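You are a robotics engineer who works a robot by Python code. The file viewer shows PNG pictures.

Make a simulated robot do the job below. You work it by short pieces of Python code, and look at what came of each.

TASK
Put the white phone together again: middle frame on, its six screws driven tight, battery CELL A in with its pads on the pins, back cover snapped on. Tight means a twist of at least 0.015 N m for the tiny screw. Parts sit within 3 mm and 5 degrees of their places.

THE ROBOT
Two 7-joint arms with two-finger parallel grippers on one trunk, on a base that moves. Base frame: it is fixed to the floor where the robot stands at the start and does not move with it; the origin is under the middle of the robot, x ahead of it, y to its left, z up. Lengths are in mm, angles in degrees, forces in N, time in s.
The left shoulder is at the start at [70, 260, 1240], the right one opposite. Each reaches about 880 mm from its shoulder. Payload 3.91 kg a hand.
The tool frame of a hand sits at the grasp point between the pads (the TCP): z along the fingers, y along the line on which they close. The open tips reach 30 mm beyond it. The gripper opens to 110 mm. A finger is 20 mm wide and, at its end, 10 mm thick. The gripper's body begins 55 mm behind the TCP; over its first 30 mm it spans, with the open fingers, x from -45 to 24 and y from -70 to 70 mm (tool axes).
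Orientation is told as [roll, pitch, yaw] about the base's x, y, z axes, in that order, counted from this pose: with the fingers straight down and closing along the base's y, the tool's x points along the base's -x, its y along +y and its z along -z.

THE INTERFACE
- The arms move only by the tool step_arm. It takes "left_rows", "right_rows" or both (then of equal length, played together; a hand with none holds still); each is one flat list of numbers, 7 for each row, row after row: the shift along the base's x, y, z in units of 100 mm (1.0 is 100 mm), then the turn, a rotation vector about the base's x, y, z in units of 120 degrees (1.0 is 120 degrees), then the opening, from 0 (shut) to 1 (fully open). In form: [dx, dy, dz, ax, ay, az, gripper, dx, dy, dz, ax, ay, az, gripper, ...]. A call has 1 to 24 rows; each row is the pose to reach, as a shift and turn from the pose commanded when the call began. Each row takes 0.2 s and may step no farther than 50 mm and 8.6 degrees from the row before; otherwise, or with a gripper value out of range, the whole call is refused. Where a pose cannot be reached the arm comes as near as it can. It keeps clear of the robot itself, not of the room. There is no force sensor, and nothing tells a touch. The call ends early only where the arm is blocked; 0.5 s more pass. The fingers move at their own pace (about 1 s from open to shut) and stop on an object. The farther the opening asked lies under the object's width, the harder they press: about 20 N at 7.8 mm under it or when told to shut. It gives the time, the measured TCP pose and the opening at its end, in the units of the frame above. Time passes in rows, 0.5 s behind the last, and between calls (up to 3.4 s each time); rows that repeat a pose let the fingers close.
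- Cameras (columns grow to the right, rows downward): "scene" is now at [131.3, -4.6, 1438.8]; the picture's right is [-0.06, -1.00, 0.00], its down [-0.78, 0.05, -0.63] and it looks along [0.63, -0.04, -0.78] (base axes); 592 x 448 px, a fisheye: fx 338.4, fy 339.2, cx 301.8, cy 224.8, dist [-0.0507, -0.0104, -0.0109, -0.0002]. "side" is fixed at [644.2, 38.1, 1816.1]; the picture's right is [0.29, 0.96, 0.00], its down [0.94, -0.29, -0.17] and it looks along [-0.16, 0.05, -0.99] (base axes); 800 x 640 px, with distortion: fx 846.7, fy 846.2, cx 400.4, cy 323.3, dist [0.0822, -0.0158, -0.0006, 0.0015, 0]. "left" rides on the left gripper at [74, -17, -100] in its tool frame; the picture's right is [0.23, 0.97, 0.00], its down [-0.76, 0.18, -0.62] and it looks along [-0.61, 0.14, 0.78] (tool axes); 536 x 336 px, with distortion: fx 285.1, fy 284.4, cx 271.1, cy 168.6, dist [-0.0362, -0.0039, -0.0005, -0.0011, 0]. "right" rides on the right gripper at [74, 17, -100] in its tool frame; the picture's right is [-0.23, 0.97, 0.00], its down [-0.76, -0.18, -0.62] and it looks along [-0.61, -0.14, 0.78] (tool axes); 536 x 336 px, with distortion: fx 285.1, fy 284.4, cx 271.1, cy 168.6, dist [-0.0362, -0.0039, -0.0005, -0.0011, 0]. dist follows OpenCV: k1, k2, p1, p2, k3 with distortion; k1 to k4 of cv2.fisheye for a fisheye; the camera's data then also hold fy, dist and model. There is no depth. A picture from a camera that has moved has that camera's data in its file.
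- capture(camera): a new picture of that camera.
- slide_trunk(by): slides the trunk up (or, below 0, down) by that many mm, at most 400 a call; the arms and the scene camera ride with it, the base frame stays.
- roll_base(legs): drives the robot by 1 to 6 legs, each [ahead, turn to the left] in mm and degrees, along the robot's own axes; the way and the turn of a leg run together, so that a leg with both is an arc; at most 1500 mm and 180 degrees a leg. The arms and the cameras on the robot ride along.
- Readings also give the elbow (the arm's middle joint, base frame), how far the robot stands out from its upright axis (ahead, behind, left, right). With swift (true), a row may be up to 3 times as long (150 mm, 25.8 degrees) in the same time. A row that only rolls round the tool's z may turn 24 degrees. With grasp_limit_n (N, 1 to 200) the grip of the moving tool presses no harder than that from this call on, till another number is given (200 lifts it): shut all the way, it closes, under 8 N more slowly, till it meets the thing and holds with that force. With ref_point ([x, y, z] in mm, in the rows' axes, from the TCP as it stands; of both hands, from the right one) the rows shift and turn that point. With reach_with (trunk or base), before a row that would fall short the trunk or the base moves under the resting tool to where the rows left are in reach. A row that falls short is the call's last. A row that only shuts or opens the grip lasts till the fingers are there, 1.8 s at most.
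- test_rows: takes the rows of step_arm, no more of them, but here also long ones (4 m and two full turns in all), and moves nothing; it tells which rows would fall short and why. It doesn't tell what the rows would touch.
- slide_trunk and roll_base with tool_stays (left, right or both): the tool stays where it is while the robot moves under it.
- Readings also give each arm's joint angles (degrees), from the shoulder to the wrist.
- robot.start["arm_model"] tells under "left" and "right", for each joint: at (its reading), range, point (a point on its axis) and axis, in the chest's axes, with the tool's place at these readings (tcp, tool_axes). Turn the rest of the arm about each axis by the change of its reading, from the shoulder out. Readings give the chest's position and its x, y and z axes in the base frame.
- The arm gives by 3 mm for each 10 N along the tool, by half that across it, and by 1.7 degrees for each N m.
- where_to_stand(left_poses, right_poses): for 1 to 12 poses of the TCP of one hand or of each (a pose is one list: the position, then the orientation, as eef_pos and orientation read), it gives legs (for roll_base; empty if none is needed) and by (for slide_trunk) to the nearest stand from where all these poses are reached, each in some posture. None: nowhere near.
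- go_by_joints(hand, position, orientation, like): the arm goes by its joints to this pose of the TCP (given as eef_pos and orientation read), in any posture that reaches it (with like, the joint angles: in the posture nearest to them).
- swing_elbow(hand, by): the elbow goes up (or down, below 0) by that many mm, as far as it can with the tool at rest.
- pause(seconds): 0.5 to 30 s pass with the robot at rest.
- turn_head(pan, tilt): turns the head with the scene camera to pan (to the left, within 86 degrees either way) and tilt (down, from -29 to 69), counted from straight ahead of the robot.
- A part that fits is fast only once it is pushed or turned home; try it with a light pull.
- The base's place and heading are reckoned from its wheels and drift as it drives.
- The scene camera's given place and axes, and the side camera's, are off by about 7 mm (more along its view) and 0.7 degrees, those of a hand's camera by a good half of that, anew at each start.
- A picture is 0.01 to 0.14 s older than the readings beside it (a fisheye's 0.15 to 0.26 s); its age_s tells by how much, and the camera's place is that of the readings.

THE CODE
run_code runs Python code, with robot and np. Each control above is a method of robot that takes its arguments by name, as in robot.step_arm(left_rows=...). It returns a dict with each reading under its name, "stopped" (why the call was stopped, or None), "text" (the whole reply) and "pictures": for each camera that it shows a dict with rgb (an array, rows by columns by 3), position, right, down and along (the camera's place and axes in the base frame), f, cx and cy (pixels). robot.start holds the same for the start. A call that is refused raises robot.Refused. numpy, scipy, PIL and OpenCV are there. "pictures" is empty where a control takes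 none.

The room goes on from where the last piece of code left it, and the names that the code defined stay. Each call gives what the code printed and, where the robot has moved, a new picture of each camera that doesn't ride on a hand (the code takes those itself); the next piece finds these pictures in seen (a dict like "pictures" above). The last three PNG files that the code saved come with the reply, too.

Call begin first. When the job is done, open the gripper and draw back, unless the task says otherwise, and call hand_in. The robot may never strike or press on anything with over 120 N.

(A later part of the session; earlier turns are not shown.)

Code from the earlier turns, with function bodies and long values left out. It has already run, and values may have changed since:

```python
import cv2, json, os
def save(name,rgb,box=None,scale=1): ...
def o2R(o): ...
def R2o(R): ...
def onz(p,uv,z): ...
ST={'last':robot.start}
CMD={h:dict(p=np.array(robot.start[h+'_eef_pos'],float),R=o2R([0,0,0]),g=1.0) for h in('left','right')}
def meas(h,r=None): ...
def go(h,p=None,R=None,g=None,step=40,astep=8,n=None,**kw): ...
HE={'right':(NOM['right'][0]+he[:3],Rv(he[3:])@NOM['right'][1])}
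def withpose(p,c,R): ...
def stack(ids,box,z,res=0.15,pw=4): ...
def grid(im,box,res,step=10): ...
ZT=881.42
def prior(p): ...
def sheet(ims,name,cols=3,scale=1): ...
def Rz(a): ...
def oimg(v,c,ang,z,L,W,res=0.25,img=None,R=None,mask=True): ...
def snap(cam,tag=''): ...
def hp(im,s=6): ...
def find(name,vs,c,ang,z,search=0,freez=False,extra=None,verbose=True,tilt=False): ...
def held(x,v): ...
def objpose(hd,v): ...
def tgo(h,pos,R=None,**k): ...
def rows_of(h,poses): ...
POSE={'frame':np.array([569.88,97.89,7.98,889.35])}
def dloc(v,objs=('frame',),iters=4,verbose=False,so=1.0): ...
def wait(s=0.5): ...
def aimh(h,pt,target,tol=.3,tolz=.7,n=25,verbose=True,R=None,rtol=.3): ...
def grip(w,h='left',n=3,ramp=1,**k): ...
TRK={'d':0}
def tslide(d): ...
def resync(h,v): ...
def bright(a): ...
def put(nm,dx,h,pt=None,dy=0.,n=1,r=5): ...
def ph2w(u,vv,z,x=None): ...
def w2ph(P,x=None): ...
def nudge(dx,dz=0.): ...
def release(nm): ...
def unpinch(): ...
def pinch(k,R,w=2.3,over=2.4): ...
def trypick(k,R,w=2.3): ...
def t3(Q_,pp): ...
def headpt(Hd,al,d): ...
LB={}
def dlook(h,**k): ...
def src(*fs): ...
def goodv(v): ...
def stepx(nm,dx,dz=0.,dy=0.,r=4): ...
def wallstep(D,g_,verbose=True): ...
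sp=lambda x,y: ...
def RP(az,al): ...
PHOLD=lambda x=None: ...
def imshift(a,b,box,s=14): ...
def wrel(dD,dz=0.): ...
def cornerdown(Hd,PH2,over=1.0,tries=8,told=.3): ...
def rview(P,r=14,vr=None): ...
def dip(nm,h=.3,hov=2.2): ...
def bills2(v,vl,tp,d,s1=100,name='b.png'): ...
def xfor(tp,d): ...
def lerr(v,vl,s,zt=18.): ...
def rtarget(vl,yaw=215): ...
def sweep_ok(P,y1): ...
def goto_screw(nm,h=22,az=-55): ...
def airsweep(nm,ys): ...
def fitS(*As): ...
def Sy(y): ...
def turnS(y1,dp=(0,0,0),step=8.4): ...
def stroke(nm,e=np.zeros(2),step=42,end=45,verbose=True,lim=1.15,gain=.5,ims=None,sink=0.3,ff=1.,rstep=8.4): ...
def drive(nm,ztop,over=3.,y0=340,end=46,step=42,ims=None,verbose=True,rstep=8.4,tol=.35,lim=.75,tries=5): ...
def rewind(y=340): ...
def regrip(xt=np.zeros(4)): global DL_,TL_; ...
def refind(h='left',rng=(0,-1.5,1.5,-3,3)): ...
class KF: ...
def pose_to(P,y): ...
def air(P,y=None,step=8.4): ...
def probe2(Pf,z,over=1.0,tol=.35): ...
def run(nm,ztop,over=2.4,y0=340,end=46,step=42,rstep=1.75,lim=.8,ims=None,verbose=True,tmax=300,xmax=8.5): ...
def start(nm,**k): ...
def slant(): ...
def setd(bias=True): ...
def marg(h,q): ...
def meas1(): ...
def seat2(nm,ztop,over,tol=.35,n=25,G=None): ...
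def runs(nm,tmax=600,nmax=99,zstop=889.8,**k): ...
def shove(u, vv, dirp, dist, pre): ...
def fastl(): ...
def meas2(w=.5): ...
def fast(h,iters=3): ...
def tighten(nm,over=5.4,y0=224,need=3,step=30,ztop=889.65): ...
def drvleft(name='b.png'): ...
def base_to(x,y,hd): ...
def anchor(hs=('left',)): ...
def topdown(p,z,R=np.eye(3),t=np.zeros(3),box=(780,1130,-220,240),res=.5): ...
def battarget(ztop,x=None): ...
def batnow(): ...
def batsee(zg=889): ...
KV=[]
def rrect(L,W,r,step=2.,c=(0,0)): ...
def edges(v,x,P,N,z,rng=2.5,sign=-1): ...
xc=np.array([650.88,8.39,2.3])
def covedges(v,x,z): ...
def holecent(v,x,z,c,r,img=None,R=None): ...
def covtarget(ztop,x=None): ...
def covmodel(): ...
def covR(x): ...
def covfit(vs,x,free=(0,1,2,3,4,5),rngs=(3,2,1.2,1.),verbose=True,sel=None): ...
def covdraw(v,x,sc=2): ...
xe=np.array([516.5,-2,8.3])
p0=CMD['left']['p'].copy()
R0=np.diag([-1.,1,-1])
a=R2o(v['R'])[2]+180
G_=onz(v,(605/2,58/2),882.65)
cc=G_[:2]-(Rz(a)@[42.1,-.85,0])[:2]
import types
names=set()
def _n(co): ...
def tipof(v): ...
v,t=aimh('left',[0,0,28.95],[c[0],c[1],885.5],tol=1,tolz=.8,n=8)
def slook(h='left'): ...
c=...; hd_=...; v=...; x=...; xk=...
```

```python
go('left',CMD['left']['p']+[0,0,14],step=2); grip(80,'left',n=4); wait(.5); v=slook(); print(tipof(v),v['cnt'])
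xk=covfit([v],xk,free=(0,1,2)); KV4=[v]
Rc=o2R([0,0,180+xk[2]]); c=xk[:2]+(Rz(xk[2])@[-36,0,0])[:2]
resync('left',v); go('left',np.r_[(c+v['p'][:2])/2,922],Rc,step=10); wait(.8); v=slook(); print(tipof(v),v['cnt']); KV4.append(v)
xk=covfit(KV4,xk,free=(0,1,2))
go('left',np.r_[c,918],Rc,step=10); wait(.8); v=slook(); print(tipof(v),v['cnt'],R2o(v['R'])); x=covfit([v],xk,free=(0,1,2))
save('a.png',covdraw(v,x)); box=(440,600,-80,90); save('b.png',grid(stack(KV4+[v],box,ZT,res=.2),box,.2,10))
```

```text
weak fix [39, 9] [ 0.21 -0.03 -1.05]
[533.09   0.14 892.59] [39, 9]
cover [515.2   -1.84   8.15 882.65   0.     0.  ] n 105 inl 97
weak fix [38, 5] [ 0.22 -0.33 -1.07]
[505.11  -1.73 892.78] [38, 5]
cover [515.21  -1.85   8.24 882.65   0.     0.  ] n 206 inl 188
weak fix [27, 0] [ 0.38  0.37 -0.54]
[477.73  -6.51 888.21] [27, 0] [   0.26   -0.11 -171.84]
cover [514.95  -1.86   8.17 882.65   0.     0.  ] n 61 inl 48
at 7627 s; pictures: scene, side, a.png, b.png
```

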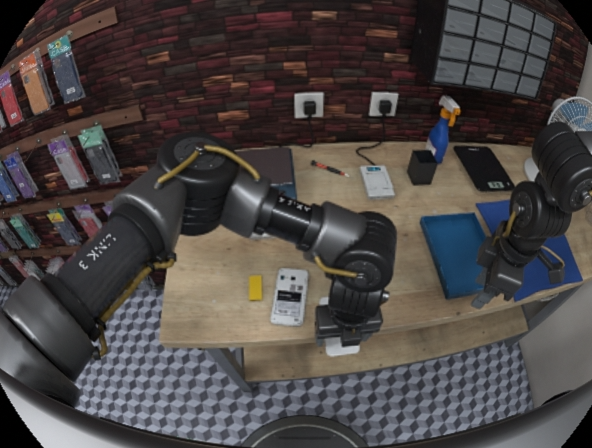

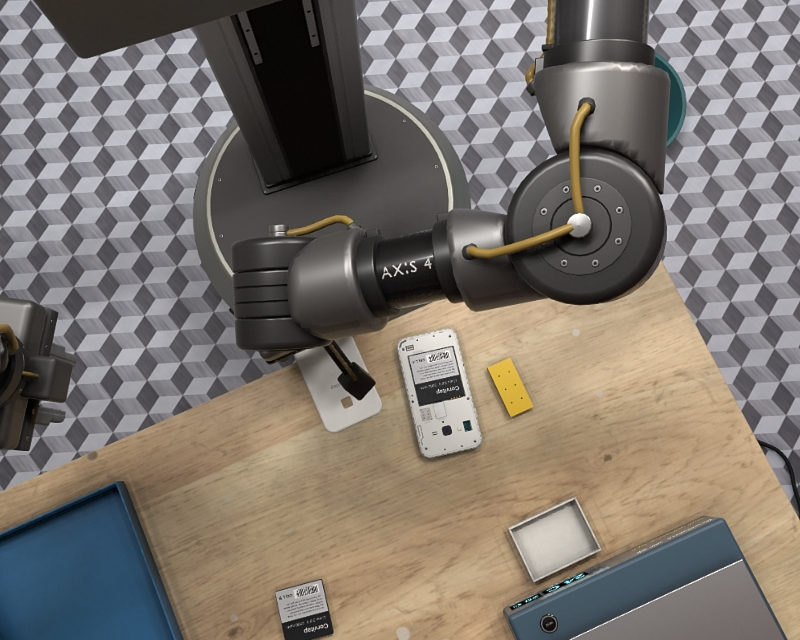

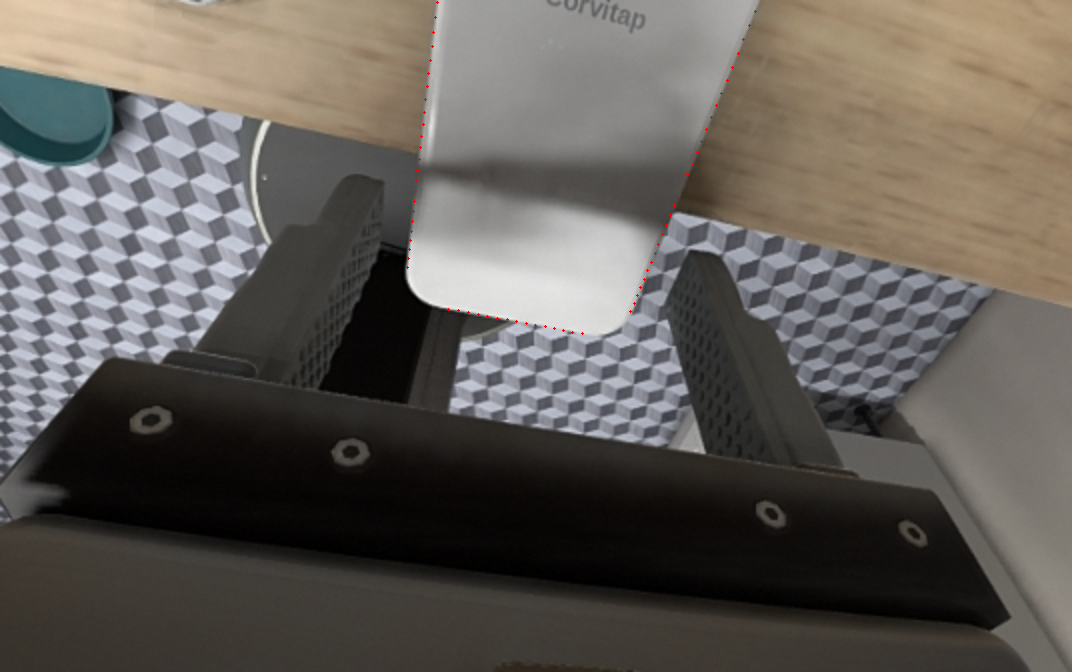

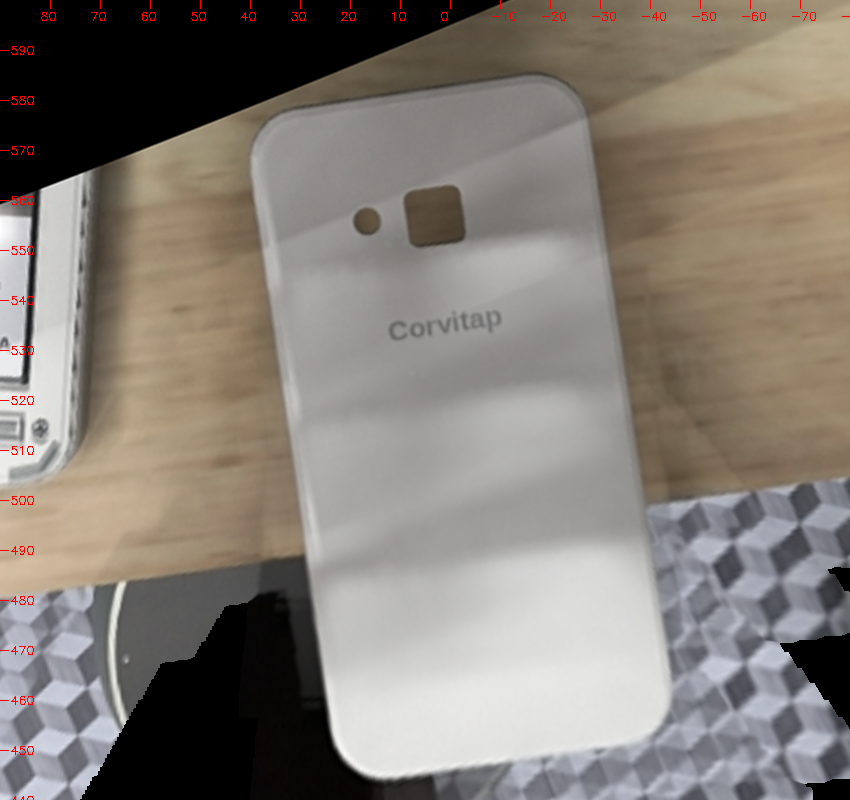

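```python
c=xk[:2]+(Rz(xk[2])@[-35.5,0,0])[:2]
for zt in (883,879.8,879.8):
    t=tipof(v); e=np.r_[c,zt]-t
    if np.abs(e).max()>.6: go('left',CMD['left']['p']+e,Rc,step=2); wait(.8); v=slook(); print(tipof(v),v['cnt'],R2o(v['R']))
print(grip(72,'left',n=2,grasp_limit_n=6)); print(grip(0,'left',n=8,grasp_limit_n=6)); wait(.5)
vg=slook(); print(tipof(vg),vg['cnt'],R2o(vg['R'])); xg=covfit([vg],xk,free=(0,1,2)); hc=held(xg,vg); print(hc[0])
save('a.png',covdraw(vg,xg))
```

```text
weak fix [28, 0] [-0.11  1.03 -0.91]
[481.56  -6.89 883.96] [28, 0] [   0.29   -0.12 -171.81]
weak fix [27, 0] [ 0.71  0.09 -0.36]
[479.54  -6.39 879.75] [27, 0] [   0.26   -0.11 -171.84]
72.2
68.4
weak fix [27, 0] [ 0.13  0.07 -0.4 ]
[479.82  -6.38 879.89] [27, 0] [   0.22   -0.18 -171.79]
cover [515.62  -1.63   8.01 882.65   0.     0.  ] n 43 inl 43
[36.11  0.43 26.08]
at 7636 s; pictures: scene, side, a.png
```

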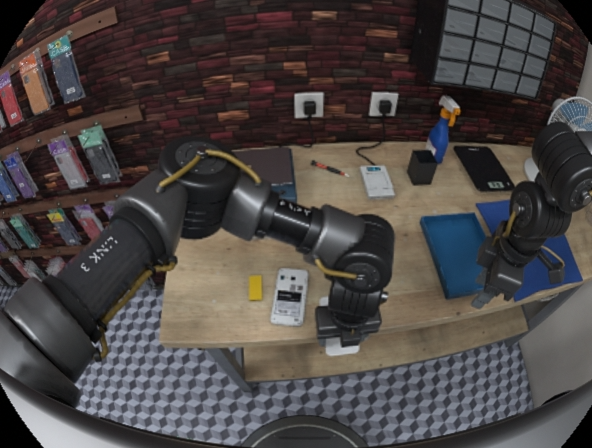

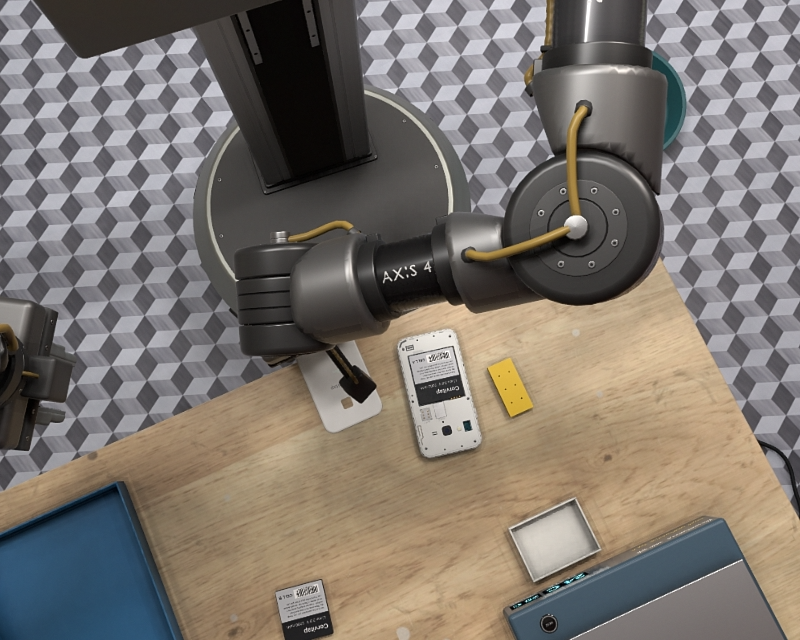

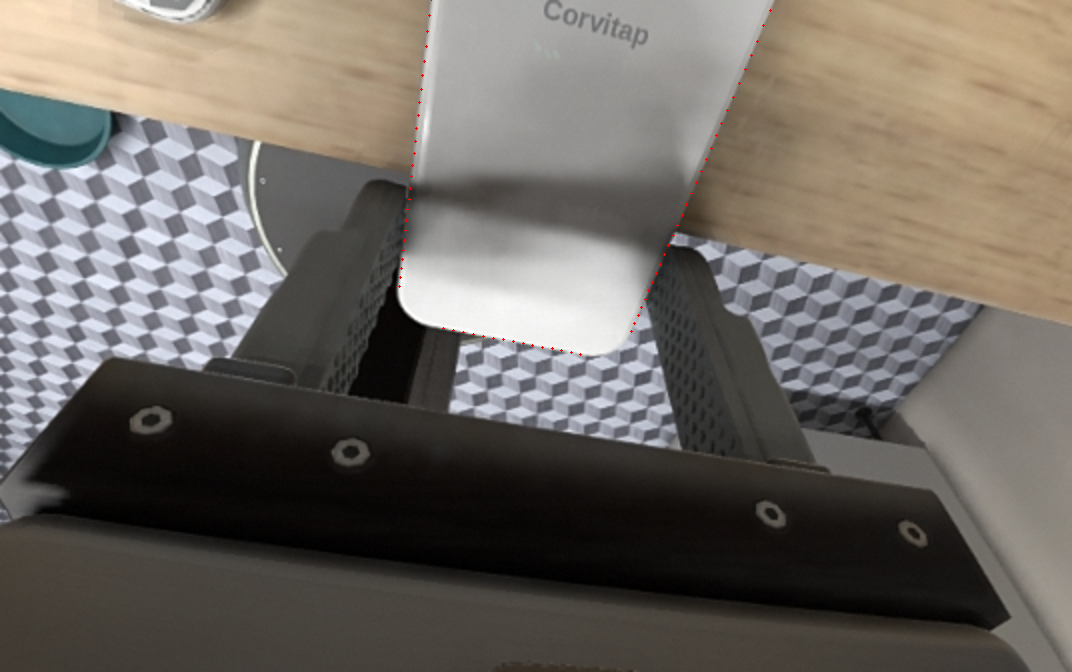

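```python
def covheld(v,tag=''):
    vv_=dict(vg);vv_['rgb']=v['rgb'];x=covfit([vv_],xg,free=(0,1,2,3,5),rngs=(1.5,1.2,1),verbose=False)
    T_=vg['rgb'][0:28,268:330,1].astype(np.float32);I_=v['rgb'][0:28,268:330,1].astype(np.float32)
    try: _,Wm=cv2.findTransformECC(T_-cv2.GaussianBlur(T_,(0,0),3),I_-cv2.GaussianBlur(I_,(0,0),3),np.eye(2,3,dtype=np.float32),cv2.MOTION_TRANSLATION,(3,50,1e-4),None,1); sh=Wm[:,2]
    except Exception: sh=None
    print(tag,'in hand',x-xg,'text px',sh,'w',ST['last']['left_width']); return x
covheld(vg,'ref')
go('left',CMD['left']['p']+[0,0,7],step=1.5); wait(.8); v=slook(); print(tipof(v)); covheld(v)
if ST['last']['left_width']>67.5:
    go('left',CMD['left']['p']+[45,6,0],step=3); wait(.8); v=slook(); print(tipof(v),v['cnt']); covheld(v)
save('a.png',v['rgb'],None,2)
```

```text
ref in hand [ 1.25  0.16 -0.24 -0.02  0.    1.36] text px [ 0. -0.] w 68.4
weak fix [27, 0] [-0.08  0.94 -0.31]
[479.52  -7.17 887.27]
 in hand [0.98 0.22 0.03 0.62 0.   0.46] text px [-0.01 -0.  ] w 68.4
weak fix [39, 7] [ 0.38  0.93 -0.91]
[524.45  -1.72 885.77] [39, 7]
 in hand [ 1.05  0.24 -0.07  0.6   0.    0.57] text px [-0.01 -0.01] w 68.4
at 7642 s; pictures: scene, side, a.png
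```

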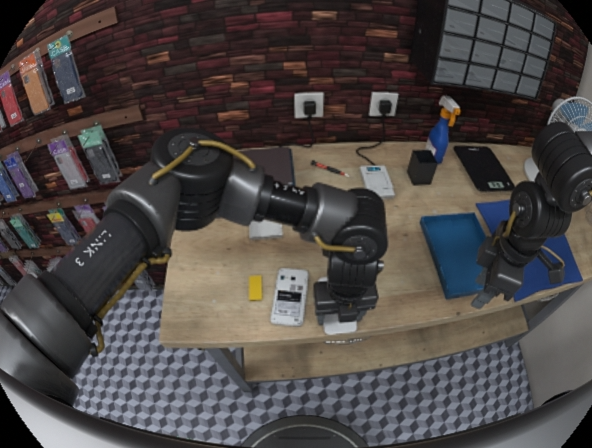

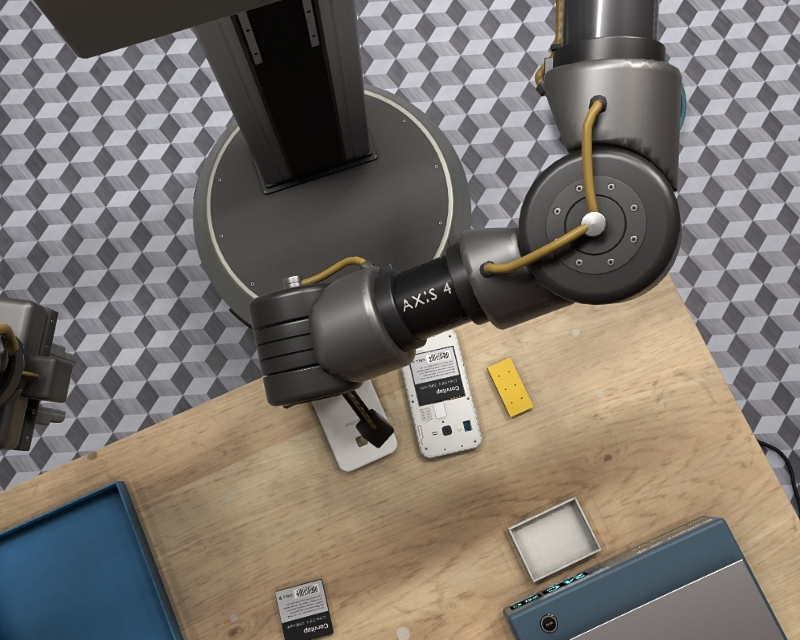

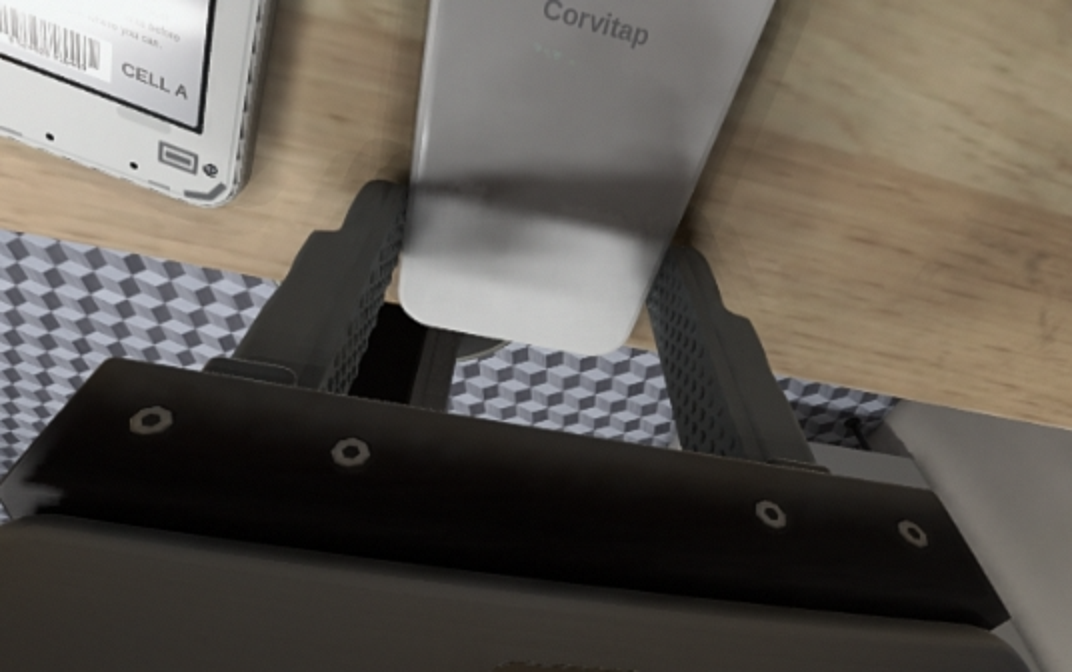

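```python
print('text',find('cover',[vg],xg[:2],xg[2],882.87)); print('text ref',find('cover',[KV[1]],xc[:2],xc[2],882.87), covfit(KV,[650.74,8.42,2.26,882.65,0,0],free=(0,1,2)))
vv_=dict(vg);vv_['rgb']=v['rgb']; print(covfit([vv_],xg,free=(0,1,2),rngs=(1.5,1.2,1))); print(xg)
go('left',CMD['left']['p']+[0,0,13],step=2.5); go('left',CMD['left']['p']+[40,10,0],o2R([0,0,176.7]),step=3,astep=1); wait(.8)
v=slook(); print(tipof(v),v['cnt'],v['obj']); covheld(v); save('a.png',v['rgb'],None,2)
```

```text
cover x,y,ang,z,tilt [515.34  -2.73  10.89 882.87   0.     0.  ] ncc [0.42]
text [515.34  -2.73  10.89 882.87   0.     0.  ]
cover x,y,ang,z,tilt [650.87   8.42   2.3  882.87   0.     0.  ] ncc [0.98]
cover [650.75   8.46   2.27 882.65   0.     0.  ] n 442 inl 415
text ref [650.87   8.42   2.3  882.87   0.     0.  ] [650.75   8.46   2.27 882.65   0.     0.  ]
cover [515.61  -1.59   7.73 882.65   0.     0.  ] n 43 inl 38
[515.61  -1.59   7.73 882.65   0.     0.  ]
[515.62  -1.63   8.01 882.65   0.     0.  ]
[564.15   8.35 899.76] [51, 20] {'frame': array([574.58, 103.69,  -3.34, 889.35])}
 in hand [-8.   -0.75 -0.34 -2.33  0.   -6.  ] text px [-0.   -0.02] w 68.4
at 7647 s; pictures: scene, side, a.png
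```

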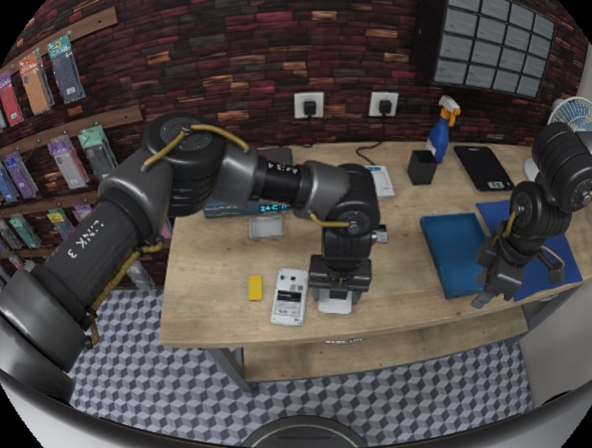

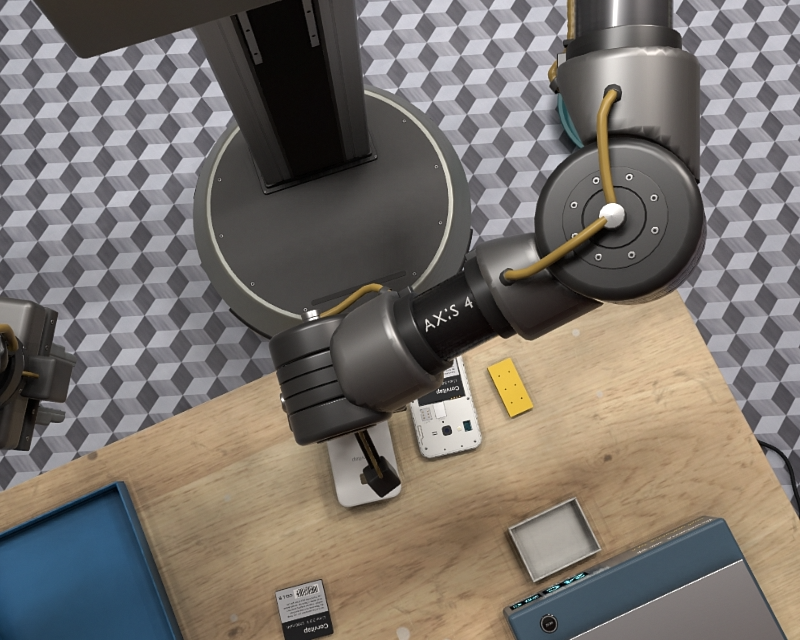

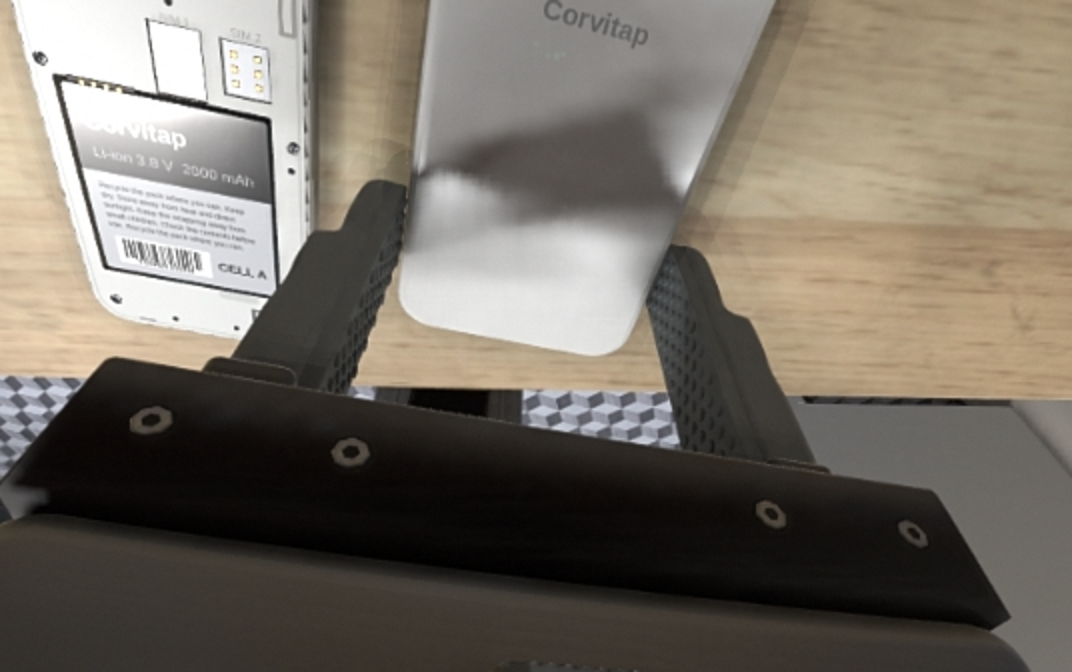

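```python
POSE['frame']=np.array([574.56,103.69,-3.37,889.35])
ag=R2o(vg['R'])[2]+180; print(ag)
def textoff(v,x,img=None,z=882.87):
    A=hp(oimg(KV[1],np.array([650.75,8.46])+(Rz(2.27)@[20.5,0,0])[:2],2.27,882.87,6,27,res=.1)[0]).astype(np.float32)
    im=oimg(v,x[:2]+(Rz(x[2])@[20.5,0,0])[:2],x[2],z,10,31,res=.1,img=img)[0];S=cv2.matchTemplate(hp(im).astype(np.float32),A,cv2.TM_CCOEFF_NORMED);r_,c_=np.unravel_index(S.argmax(),S.shape)
    return 2-r_*.1,2-c_*.1,S.max()
x2=np.array([515.62,-1.6,ag,882.65,0,0]); print(textoff(vg,x2),textoff(vg,x2,v['rgb']))
print(held(x2,vg)[0])
save('a.png',np.rot90(oimg(vg,x2[:2],x2[2],882.5,150,80,res=.12,img=v['rgb'])[0],-1))
P,N=rrect(134.5,67.7,12); vv_=dict(vg);vv_['rgb']=v['rgb']; covedges(vv_,x2,882.35); covedges(vg,x2,882.35)
for k in KV[:2]: covedges(k,np.array([650.75,8.46,2.27]),882.35)
```

```text
8.205700132887387
(np.float64(-0.10000000000000009), np.float64(0.0), np.float32(0.37358564)) (np.float64(-0.10000000000000009), np.float64(0.0), np.float32(0.3954738))
[36.11  0.39 26.08]
 +v 0.12 (0.42°,n16) -v 0.18 (0.18°,n24) -u -0.04 (-0.44°,n22)
 +v -0.06 (-0.33°,n16) -v 0.04 (-0.05°,n24) -u -0.01 (-0.35°,n22)
 +v -0.08 (0.04°,n25) -v 0.12 (0.09°,n33) -u 0.01 (0.07°,n22)
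 +v 0.00 (-0.07°,n45) -v -0.00 (0.10°,n53) -u -0.01 (0.10°,n22)
at 7647 s; pictures: a.png
```

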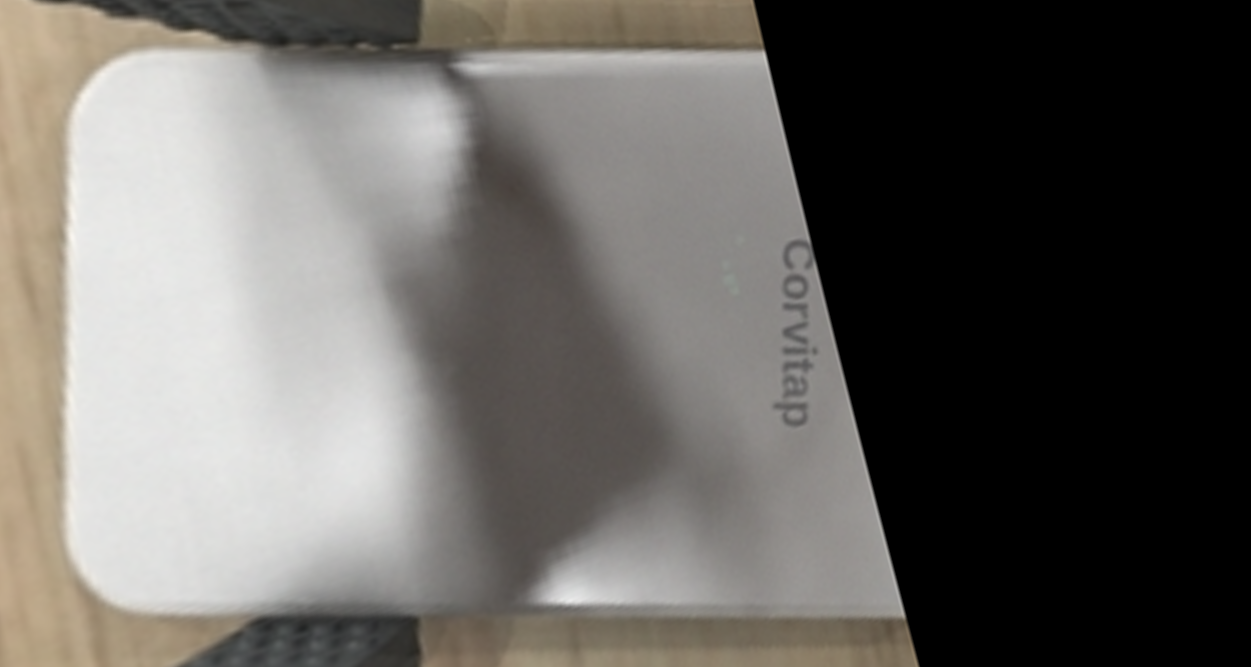

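```python
x2[:2]+=(Rz(ag)@[-.05,0,0])[:2]; xg=x2.copy(); hc=held(xg,vg); CU,CVv=.2,.1
resync('left',v); p,R=covtarget(901); print(p,R2o(R))
go('left',p,R,step=3.5); wait(.8); v=slook(); print(tipof(v),v['cnt']); covheld(v); c,e=objpose(hc,v); print(w2ph(c),e)
save('a.png',v['rgb'],None,2)
```

```text
[538.88 106.39 927.19] [  0.22  -0.18 176.63]
[539.06 106.55 898.44] [100, 0]
 in hand [-7.61 -0.72 -0.46 -2.51  0.   -5.56] text px [-0.02 -0.  ] w 68.4
[  0.45   0.41 901.34] [ 0.06 -0.23 -3.34]
at 7655 s; pictures: scene, side, a.png
```

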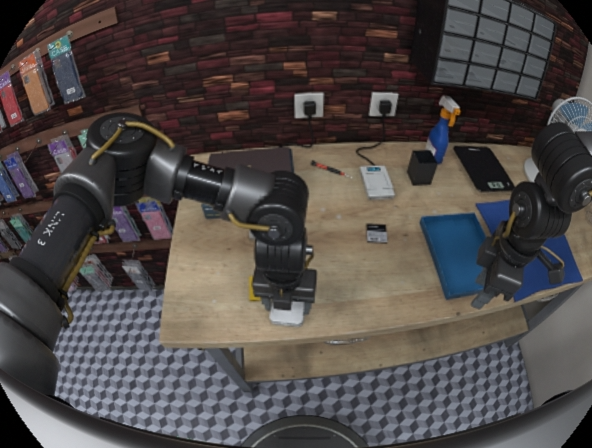

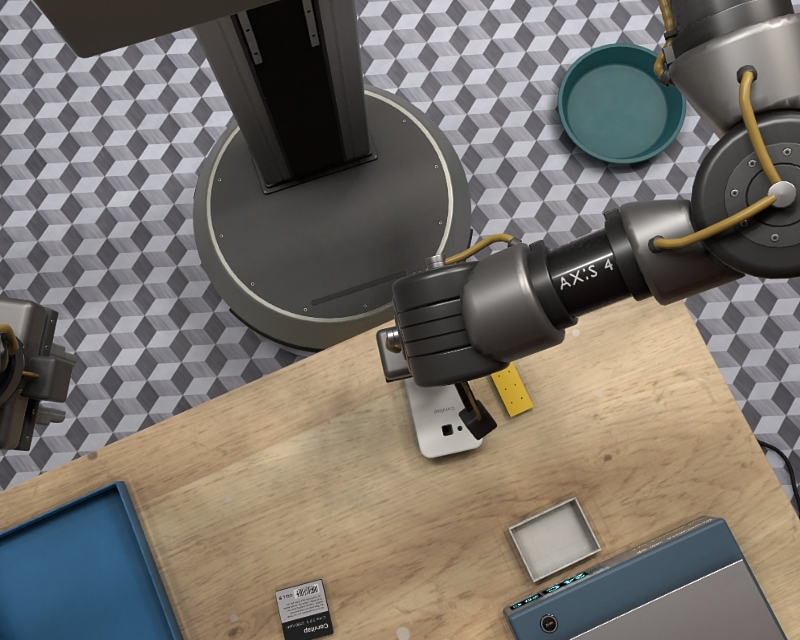

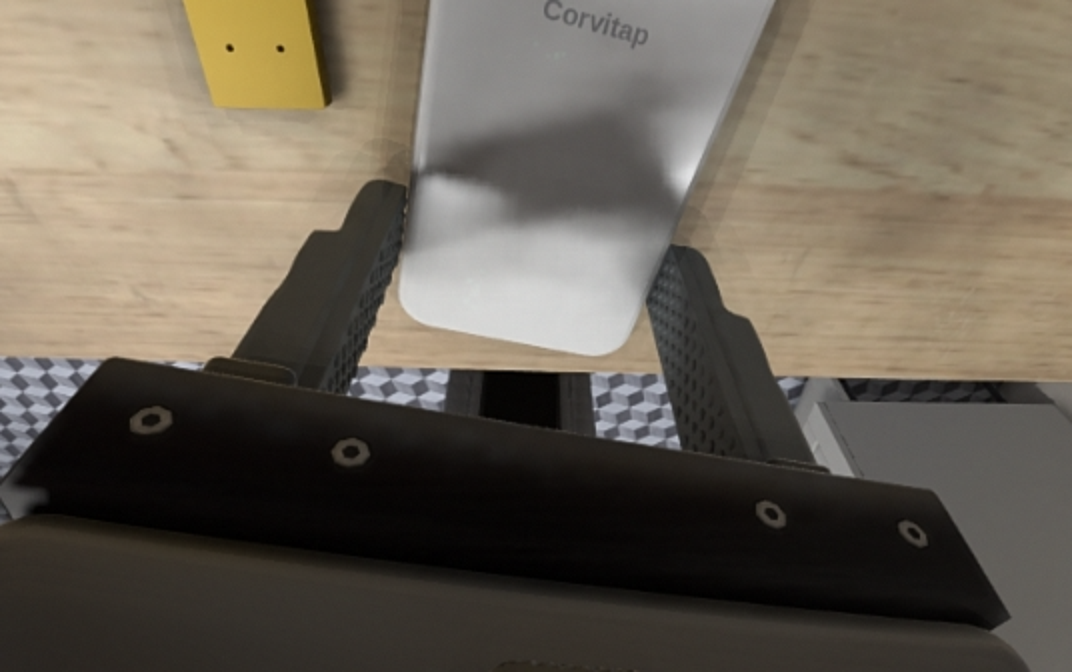

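```python
p,R=covtarget(894.6)
v,t=aimh('left',hc[0],ph2w(CU,CVv,894.6),R=R,tol=.22,tolz=.6,n=30,rtol=.15)
wait(1.5); v=dlook('left'); c,e=objpose(hc,v); print(w2ph(c),e,tipof(v),v['cnt']); covheld(v)
save('a.png',v['rgb'],(150,0,420,230),4)
```

```text
aim left 16 [574.86 103.7  894.94] err [-0.1   0.08 -0.34] [-0.13  0.04 -0.04]
[  0.33   0.08 894.97] [ 0.14 -0.04 -3.33] [538.91 106.23 892.19] [94, 2]
 in hand [-7.31 -0.67 -0.47 -2.27  0.   -5.43] text px [-0.04 -0.05] w 68.4
at 7674 s; pictures: scene, side, a.png
```

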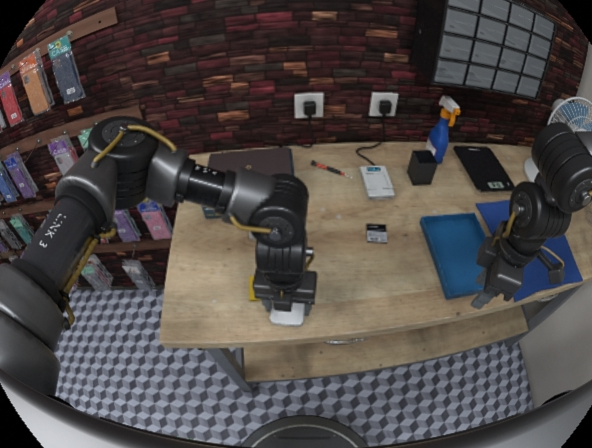

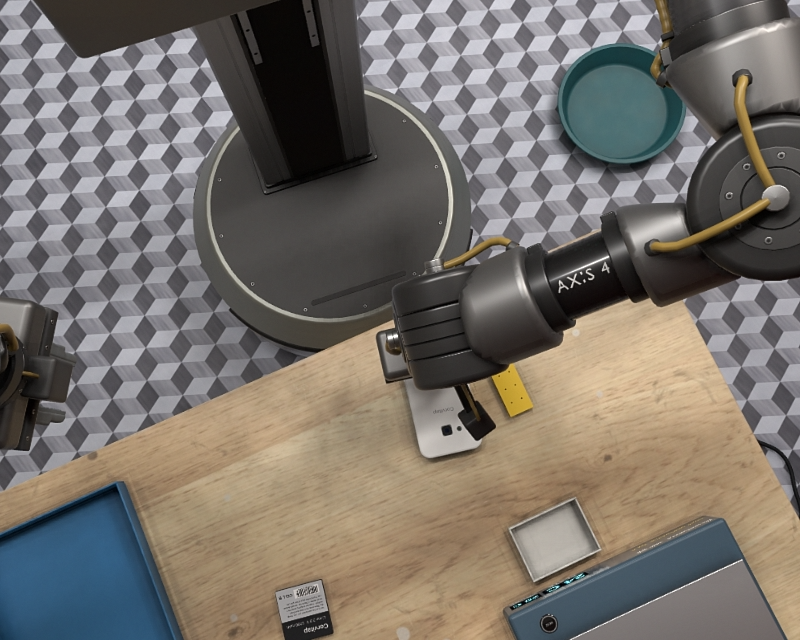

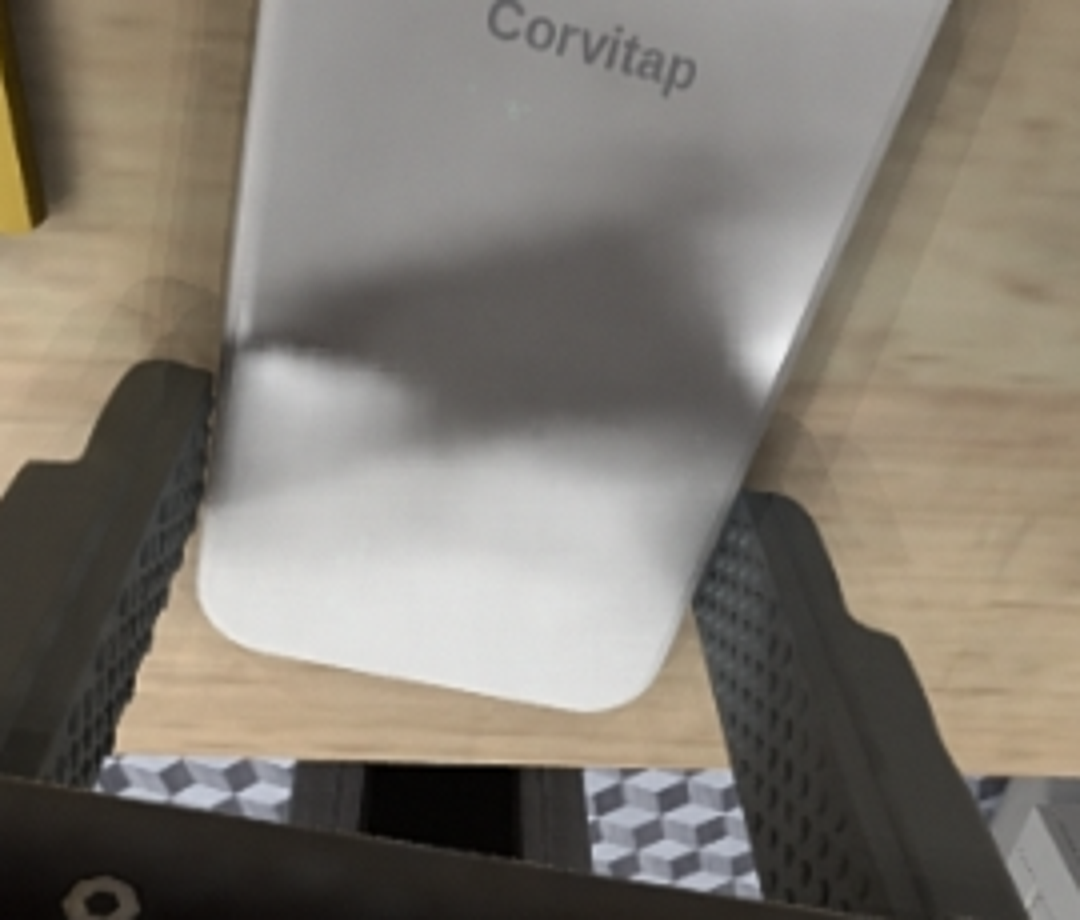

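```python
def covnow():
    v=dlook('left'); c,e=objpose(hc,v); print(round(TRK['d'],2),w2ph(c),e,'tip z',round(tipof(v)[2],2),v['cnt']); covheld(v,'    '); return v
for d in (-2.1,-1.0,-1.0):
    tslide(d); wait(.6); v=covnow()
save('a.png',v['rgb'],(150,0,420,230),4)
```

```text
-2.1 [  0.49  -0.09 892.75] [ 0.13 -0.03 -3.33] tip z 889.97 [92, 0]
     in hand [ 0.6   0.15 -0.2   0.41  0.    0.24] text px [-0.07 -0.03] w 68.4
-3.1 [  0.63  -0.08 892.36] [ 0.19 -0.09 -3.32] tip z 889.54 [93, 0]
     in hand [ 0.66  0.11 -0.21  0.35  0.    0.33] text px [-0.06 -0.03] w 68.4
-4.1 [  0.66  -0.12 892.03] [-0.03 -0.09 -3.31] tip z 889.22 [91, 0]
     in hand [ 0.72  0.14 -0.31  0.33  0.    0.4 ] text px [-0.05 -0.04] w 68.5
at 7678 s; pictures: scene, side, a.png
```

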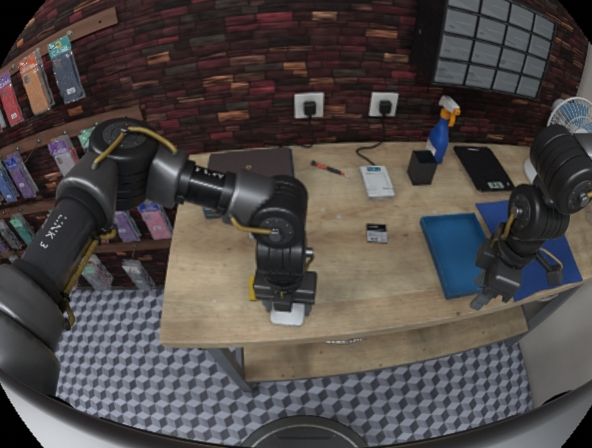

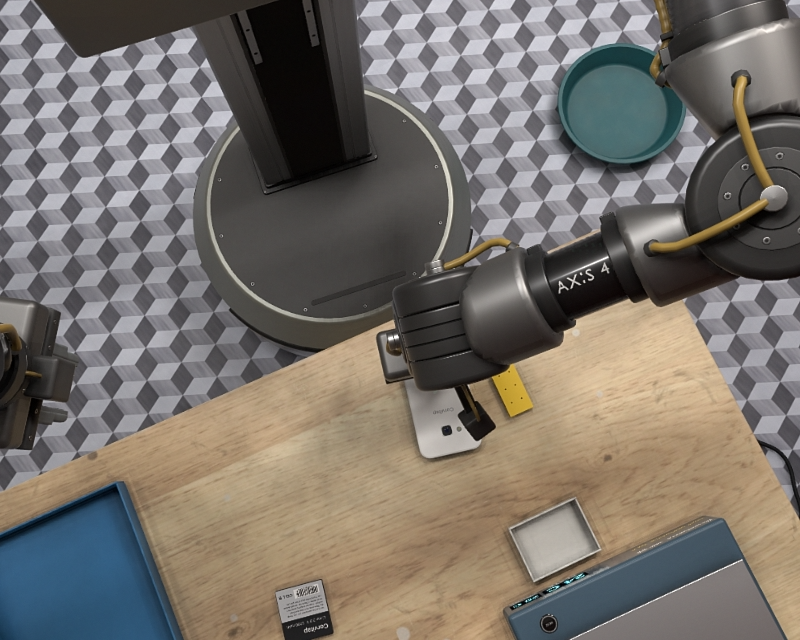

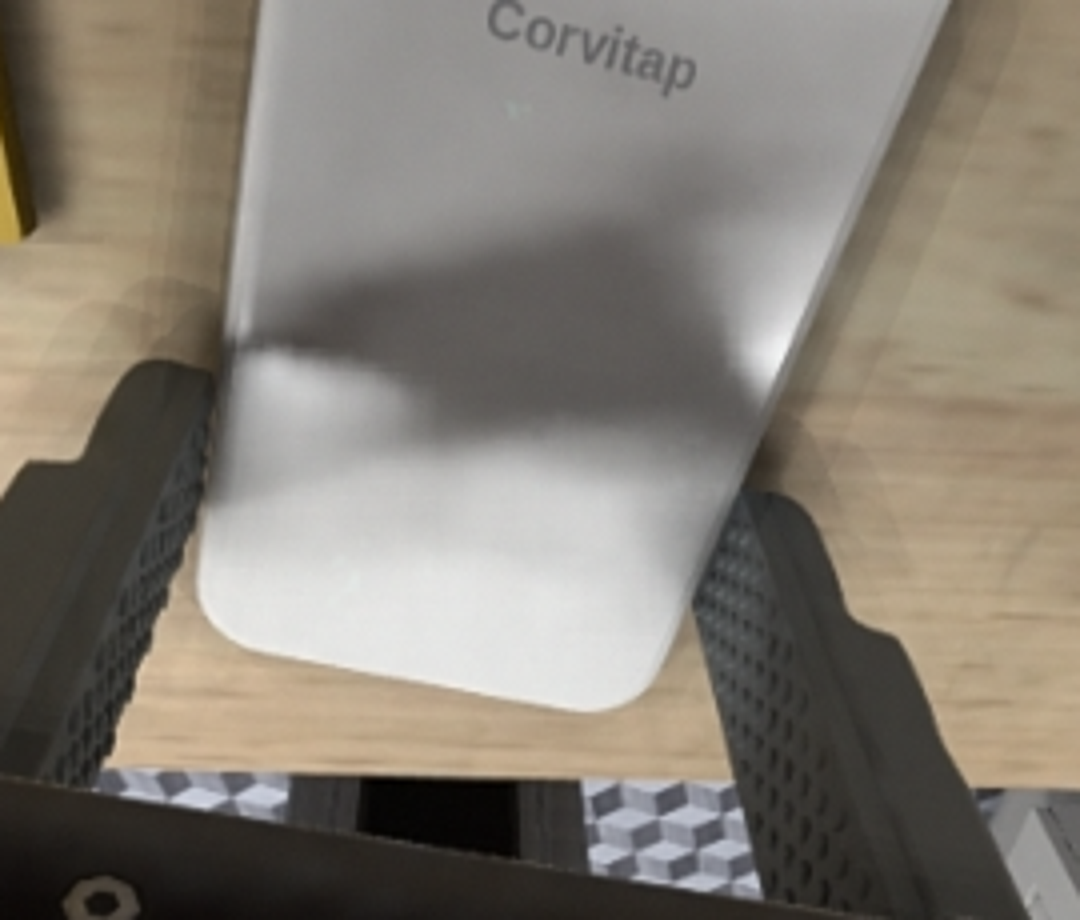

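```python
tslide(1.7); wait(.6); v=covnow()
print(grip(78,'left',n=4)); wait(.6)
tslide(-TRK['d']); go('left',CMD['left']['p']+[0,0,10],step=3); grip(100,'left',n=2)
KV5=[]
for (u,vv),yaw in [((-30,0),176.6),((10,0),176.6),((45,0),176.6),((30,0),130),((0,0),90),((0,0),266)]:
    if yaw==266: tgo('left',ph2w(0,0,935),[0,0,180])
    tgo('left',ph2w(u,vv,930),[0,0,yaw],g=1); wait(.8); v=dlook('left'); KV5.append(v); print(v['p'],v['cnt'])
x0_=np.r_[ph2w(.4,0,0)[:2],POSE['frame'][2],890.6,0,0]
xs_=covfit(KV5,x0_); print(w2ph([xs_[0],xs_[1],xs_[3]]),xs_[2]-POSE['frame'][2])
save('a.png',KV5[2]['rgb'],(150,0,420,230),4); save('b.png',KV5[4]['rgb'],None,2);save('c.png',KV5[5]['rgb'],None,2)
```

```text
-2.4 [  0.63   0.21 892.26] [ 0.09 -0.02 -3.33] tip z 889.49 [93, 0]
     in hand [ 0.85  0.16 -0.31  0.36  0.    0.51] text px [-0.05 -0.04] w 68.4
78.5
[545.46 106.2  930.07] [99, 0]
[585.4  102.68 929.55] [107, 4]
[618.87  99.22 928.88] [127, 3]
[605.84 101.47 930.16] [93, 4]
[577.35 104.36 929.21] [80, 4]
[576.2  103.23 929.01] [108, 4]
cover [575.29 103.16  -3.32 890.82  -0.04   0.05] n 564 inl 457
[  0.76  -0.48 890.82] 0.05479495379004096
at 7700 s; pictures: scene, side, a.png, b.png, c.png
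```

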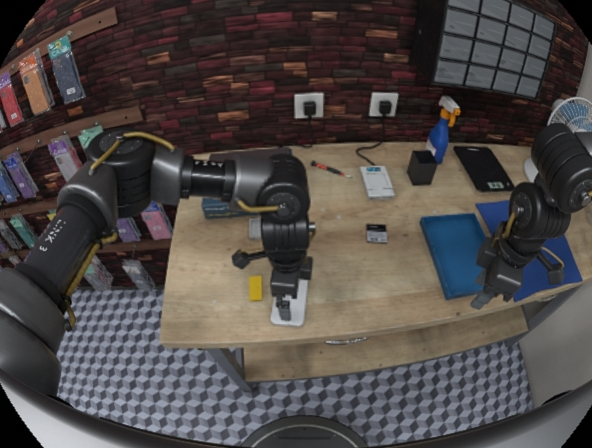

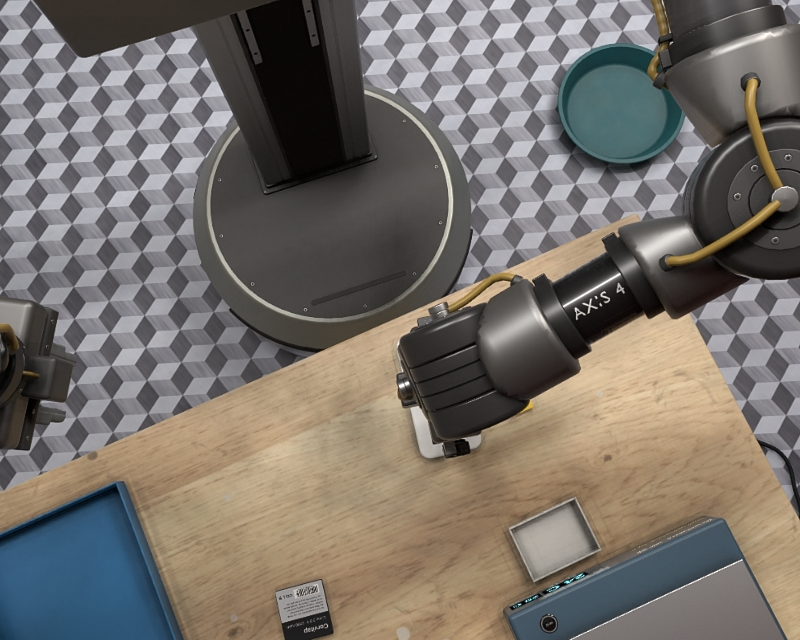

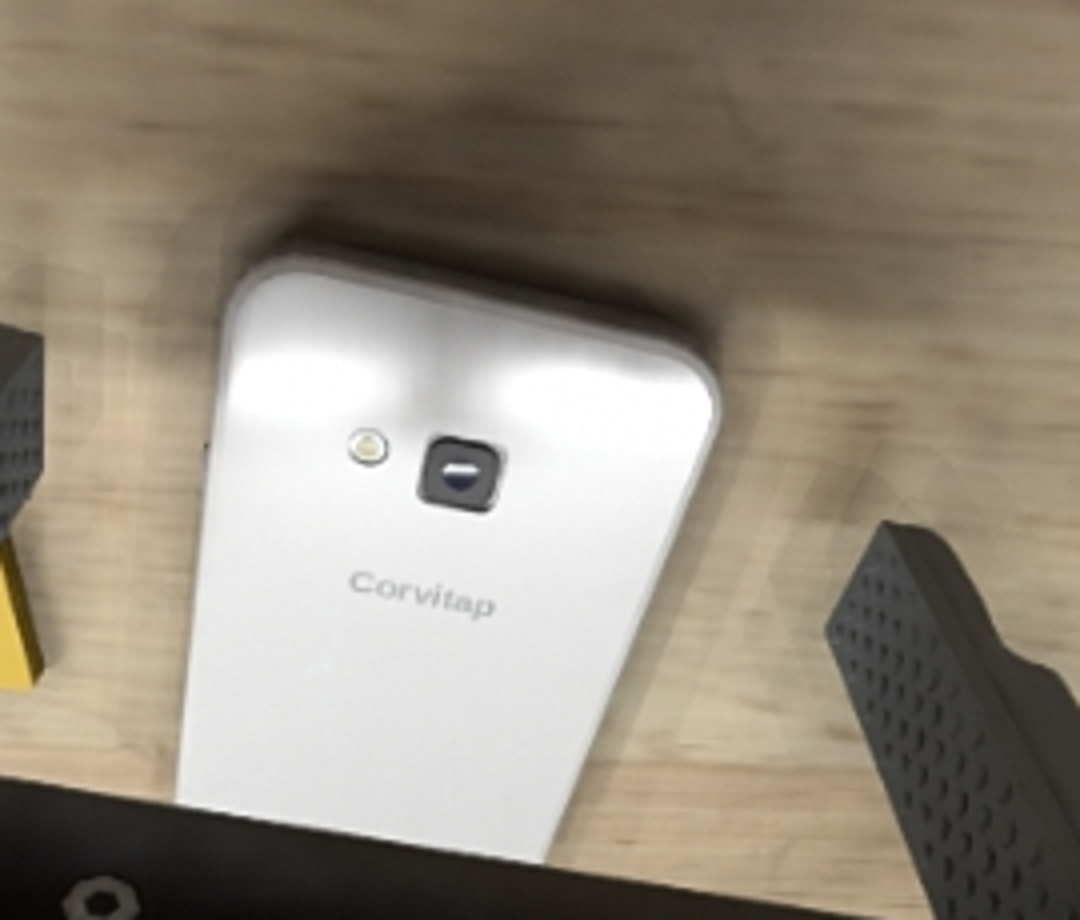

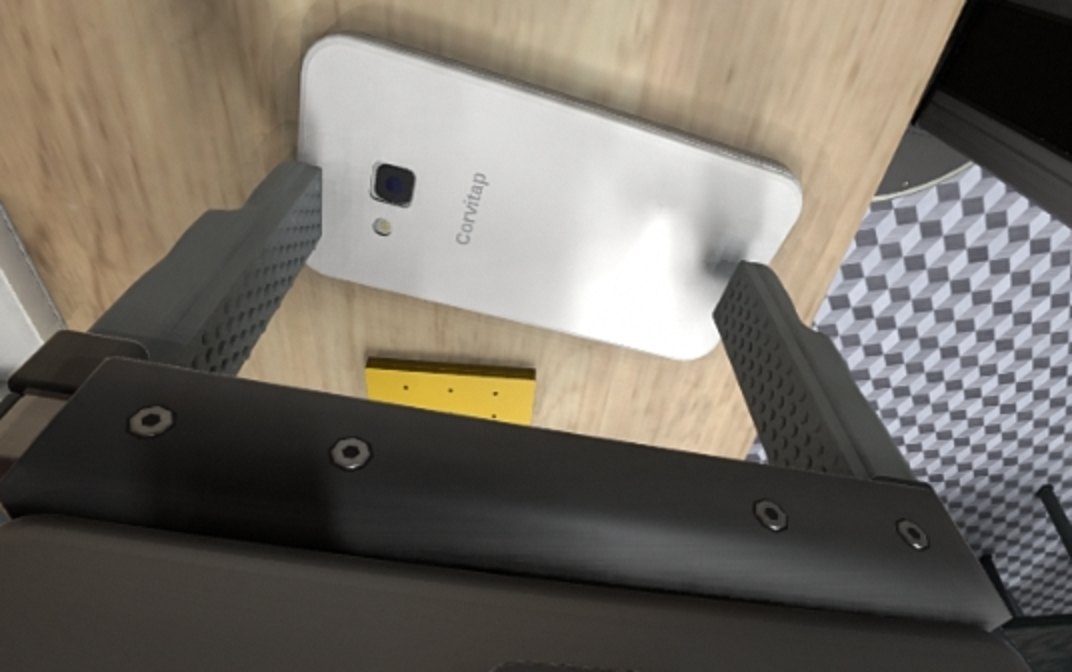

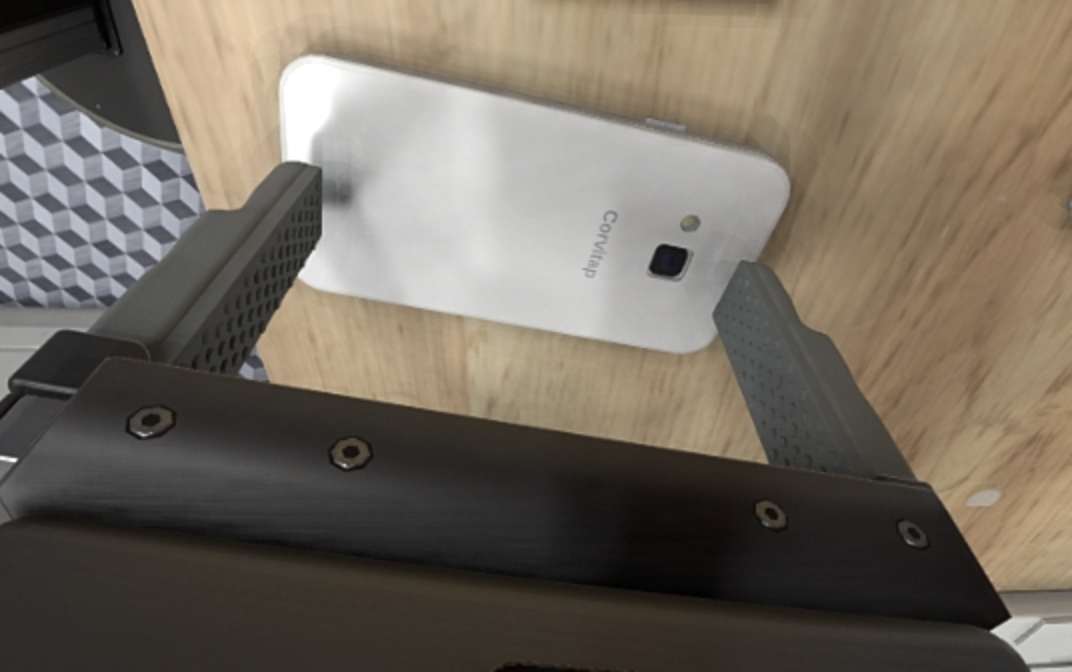

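```python
def holeviews(vs,x): return [bright(np.rot90(oimg(k,np.array(x[:2])+(Rz(x[2])@[42,5,0])[:2],x[2],x[3],26,30,res=.06)[0],-1)) for k in vs]
sheet(holeviews(KV5[1:],xs_),'a.png',3)
```

```text
at 7700 s; pictures: a.png
```

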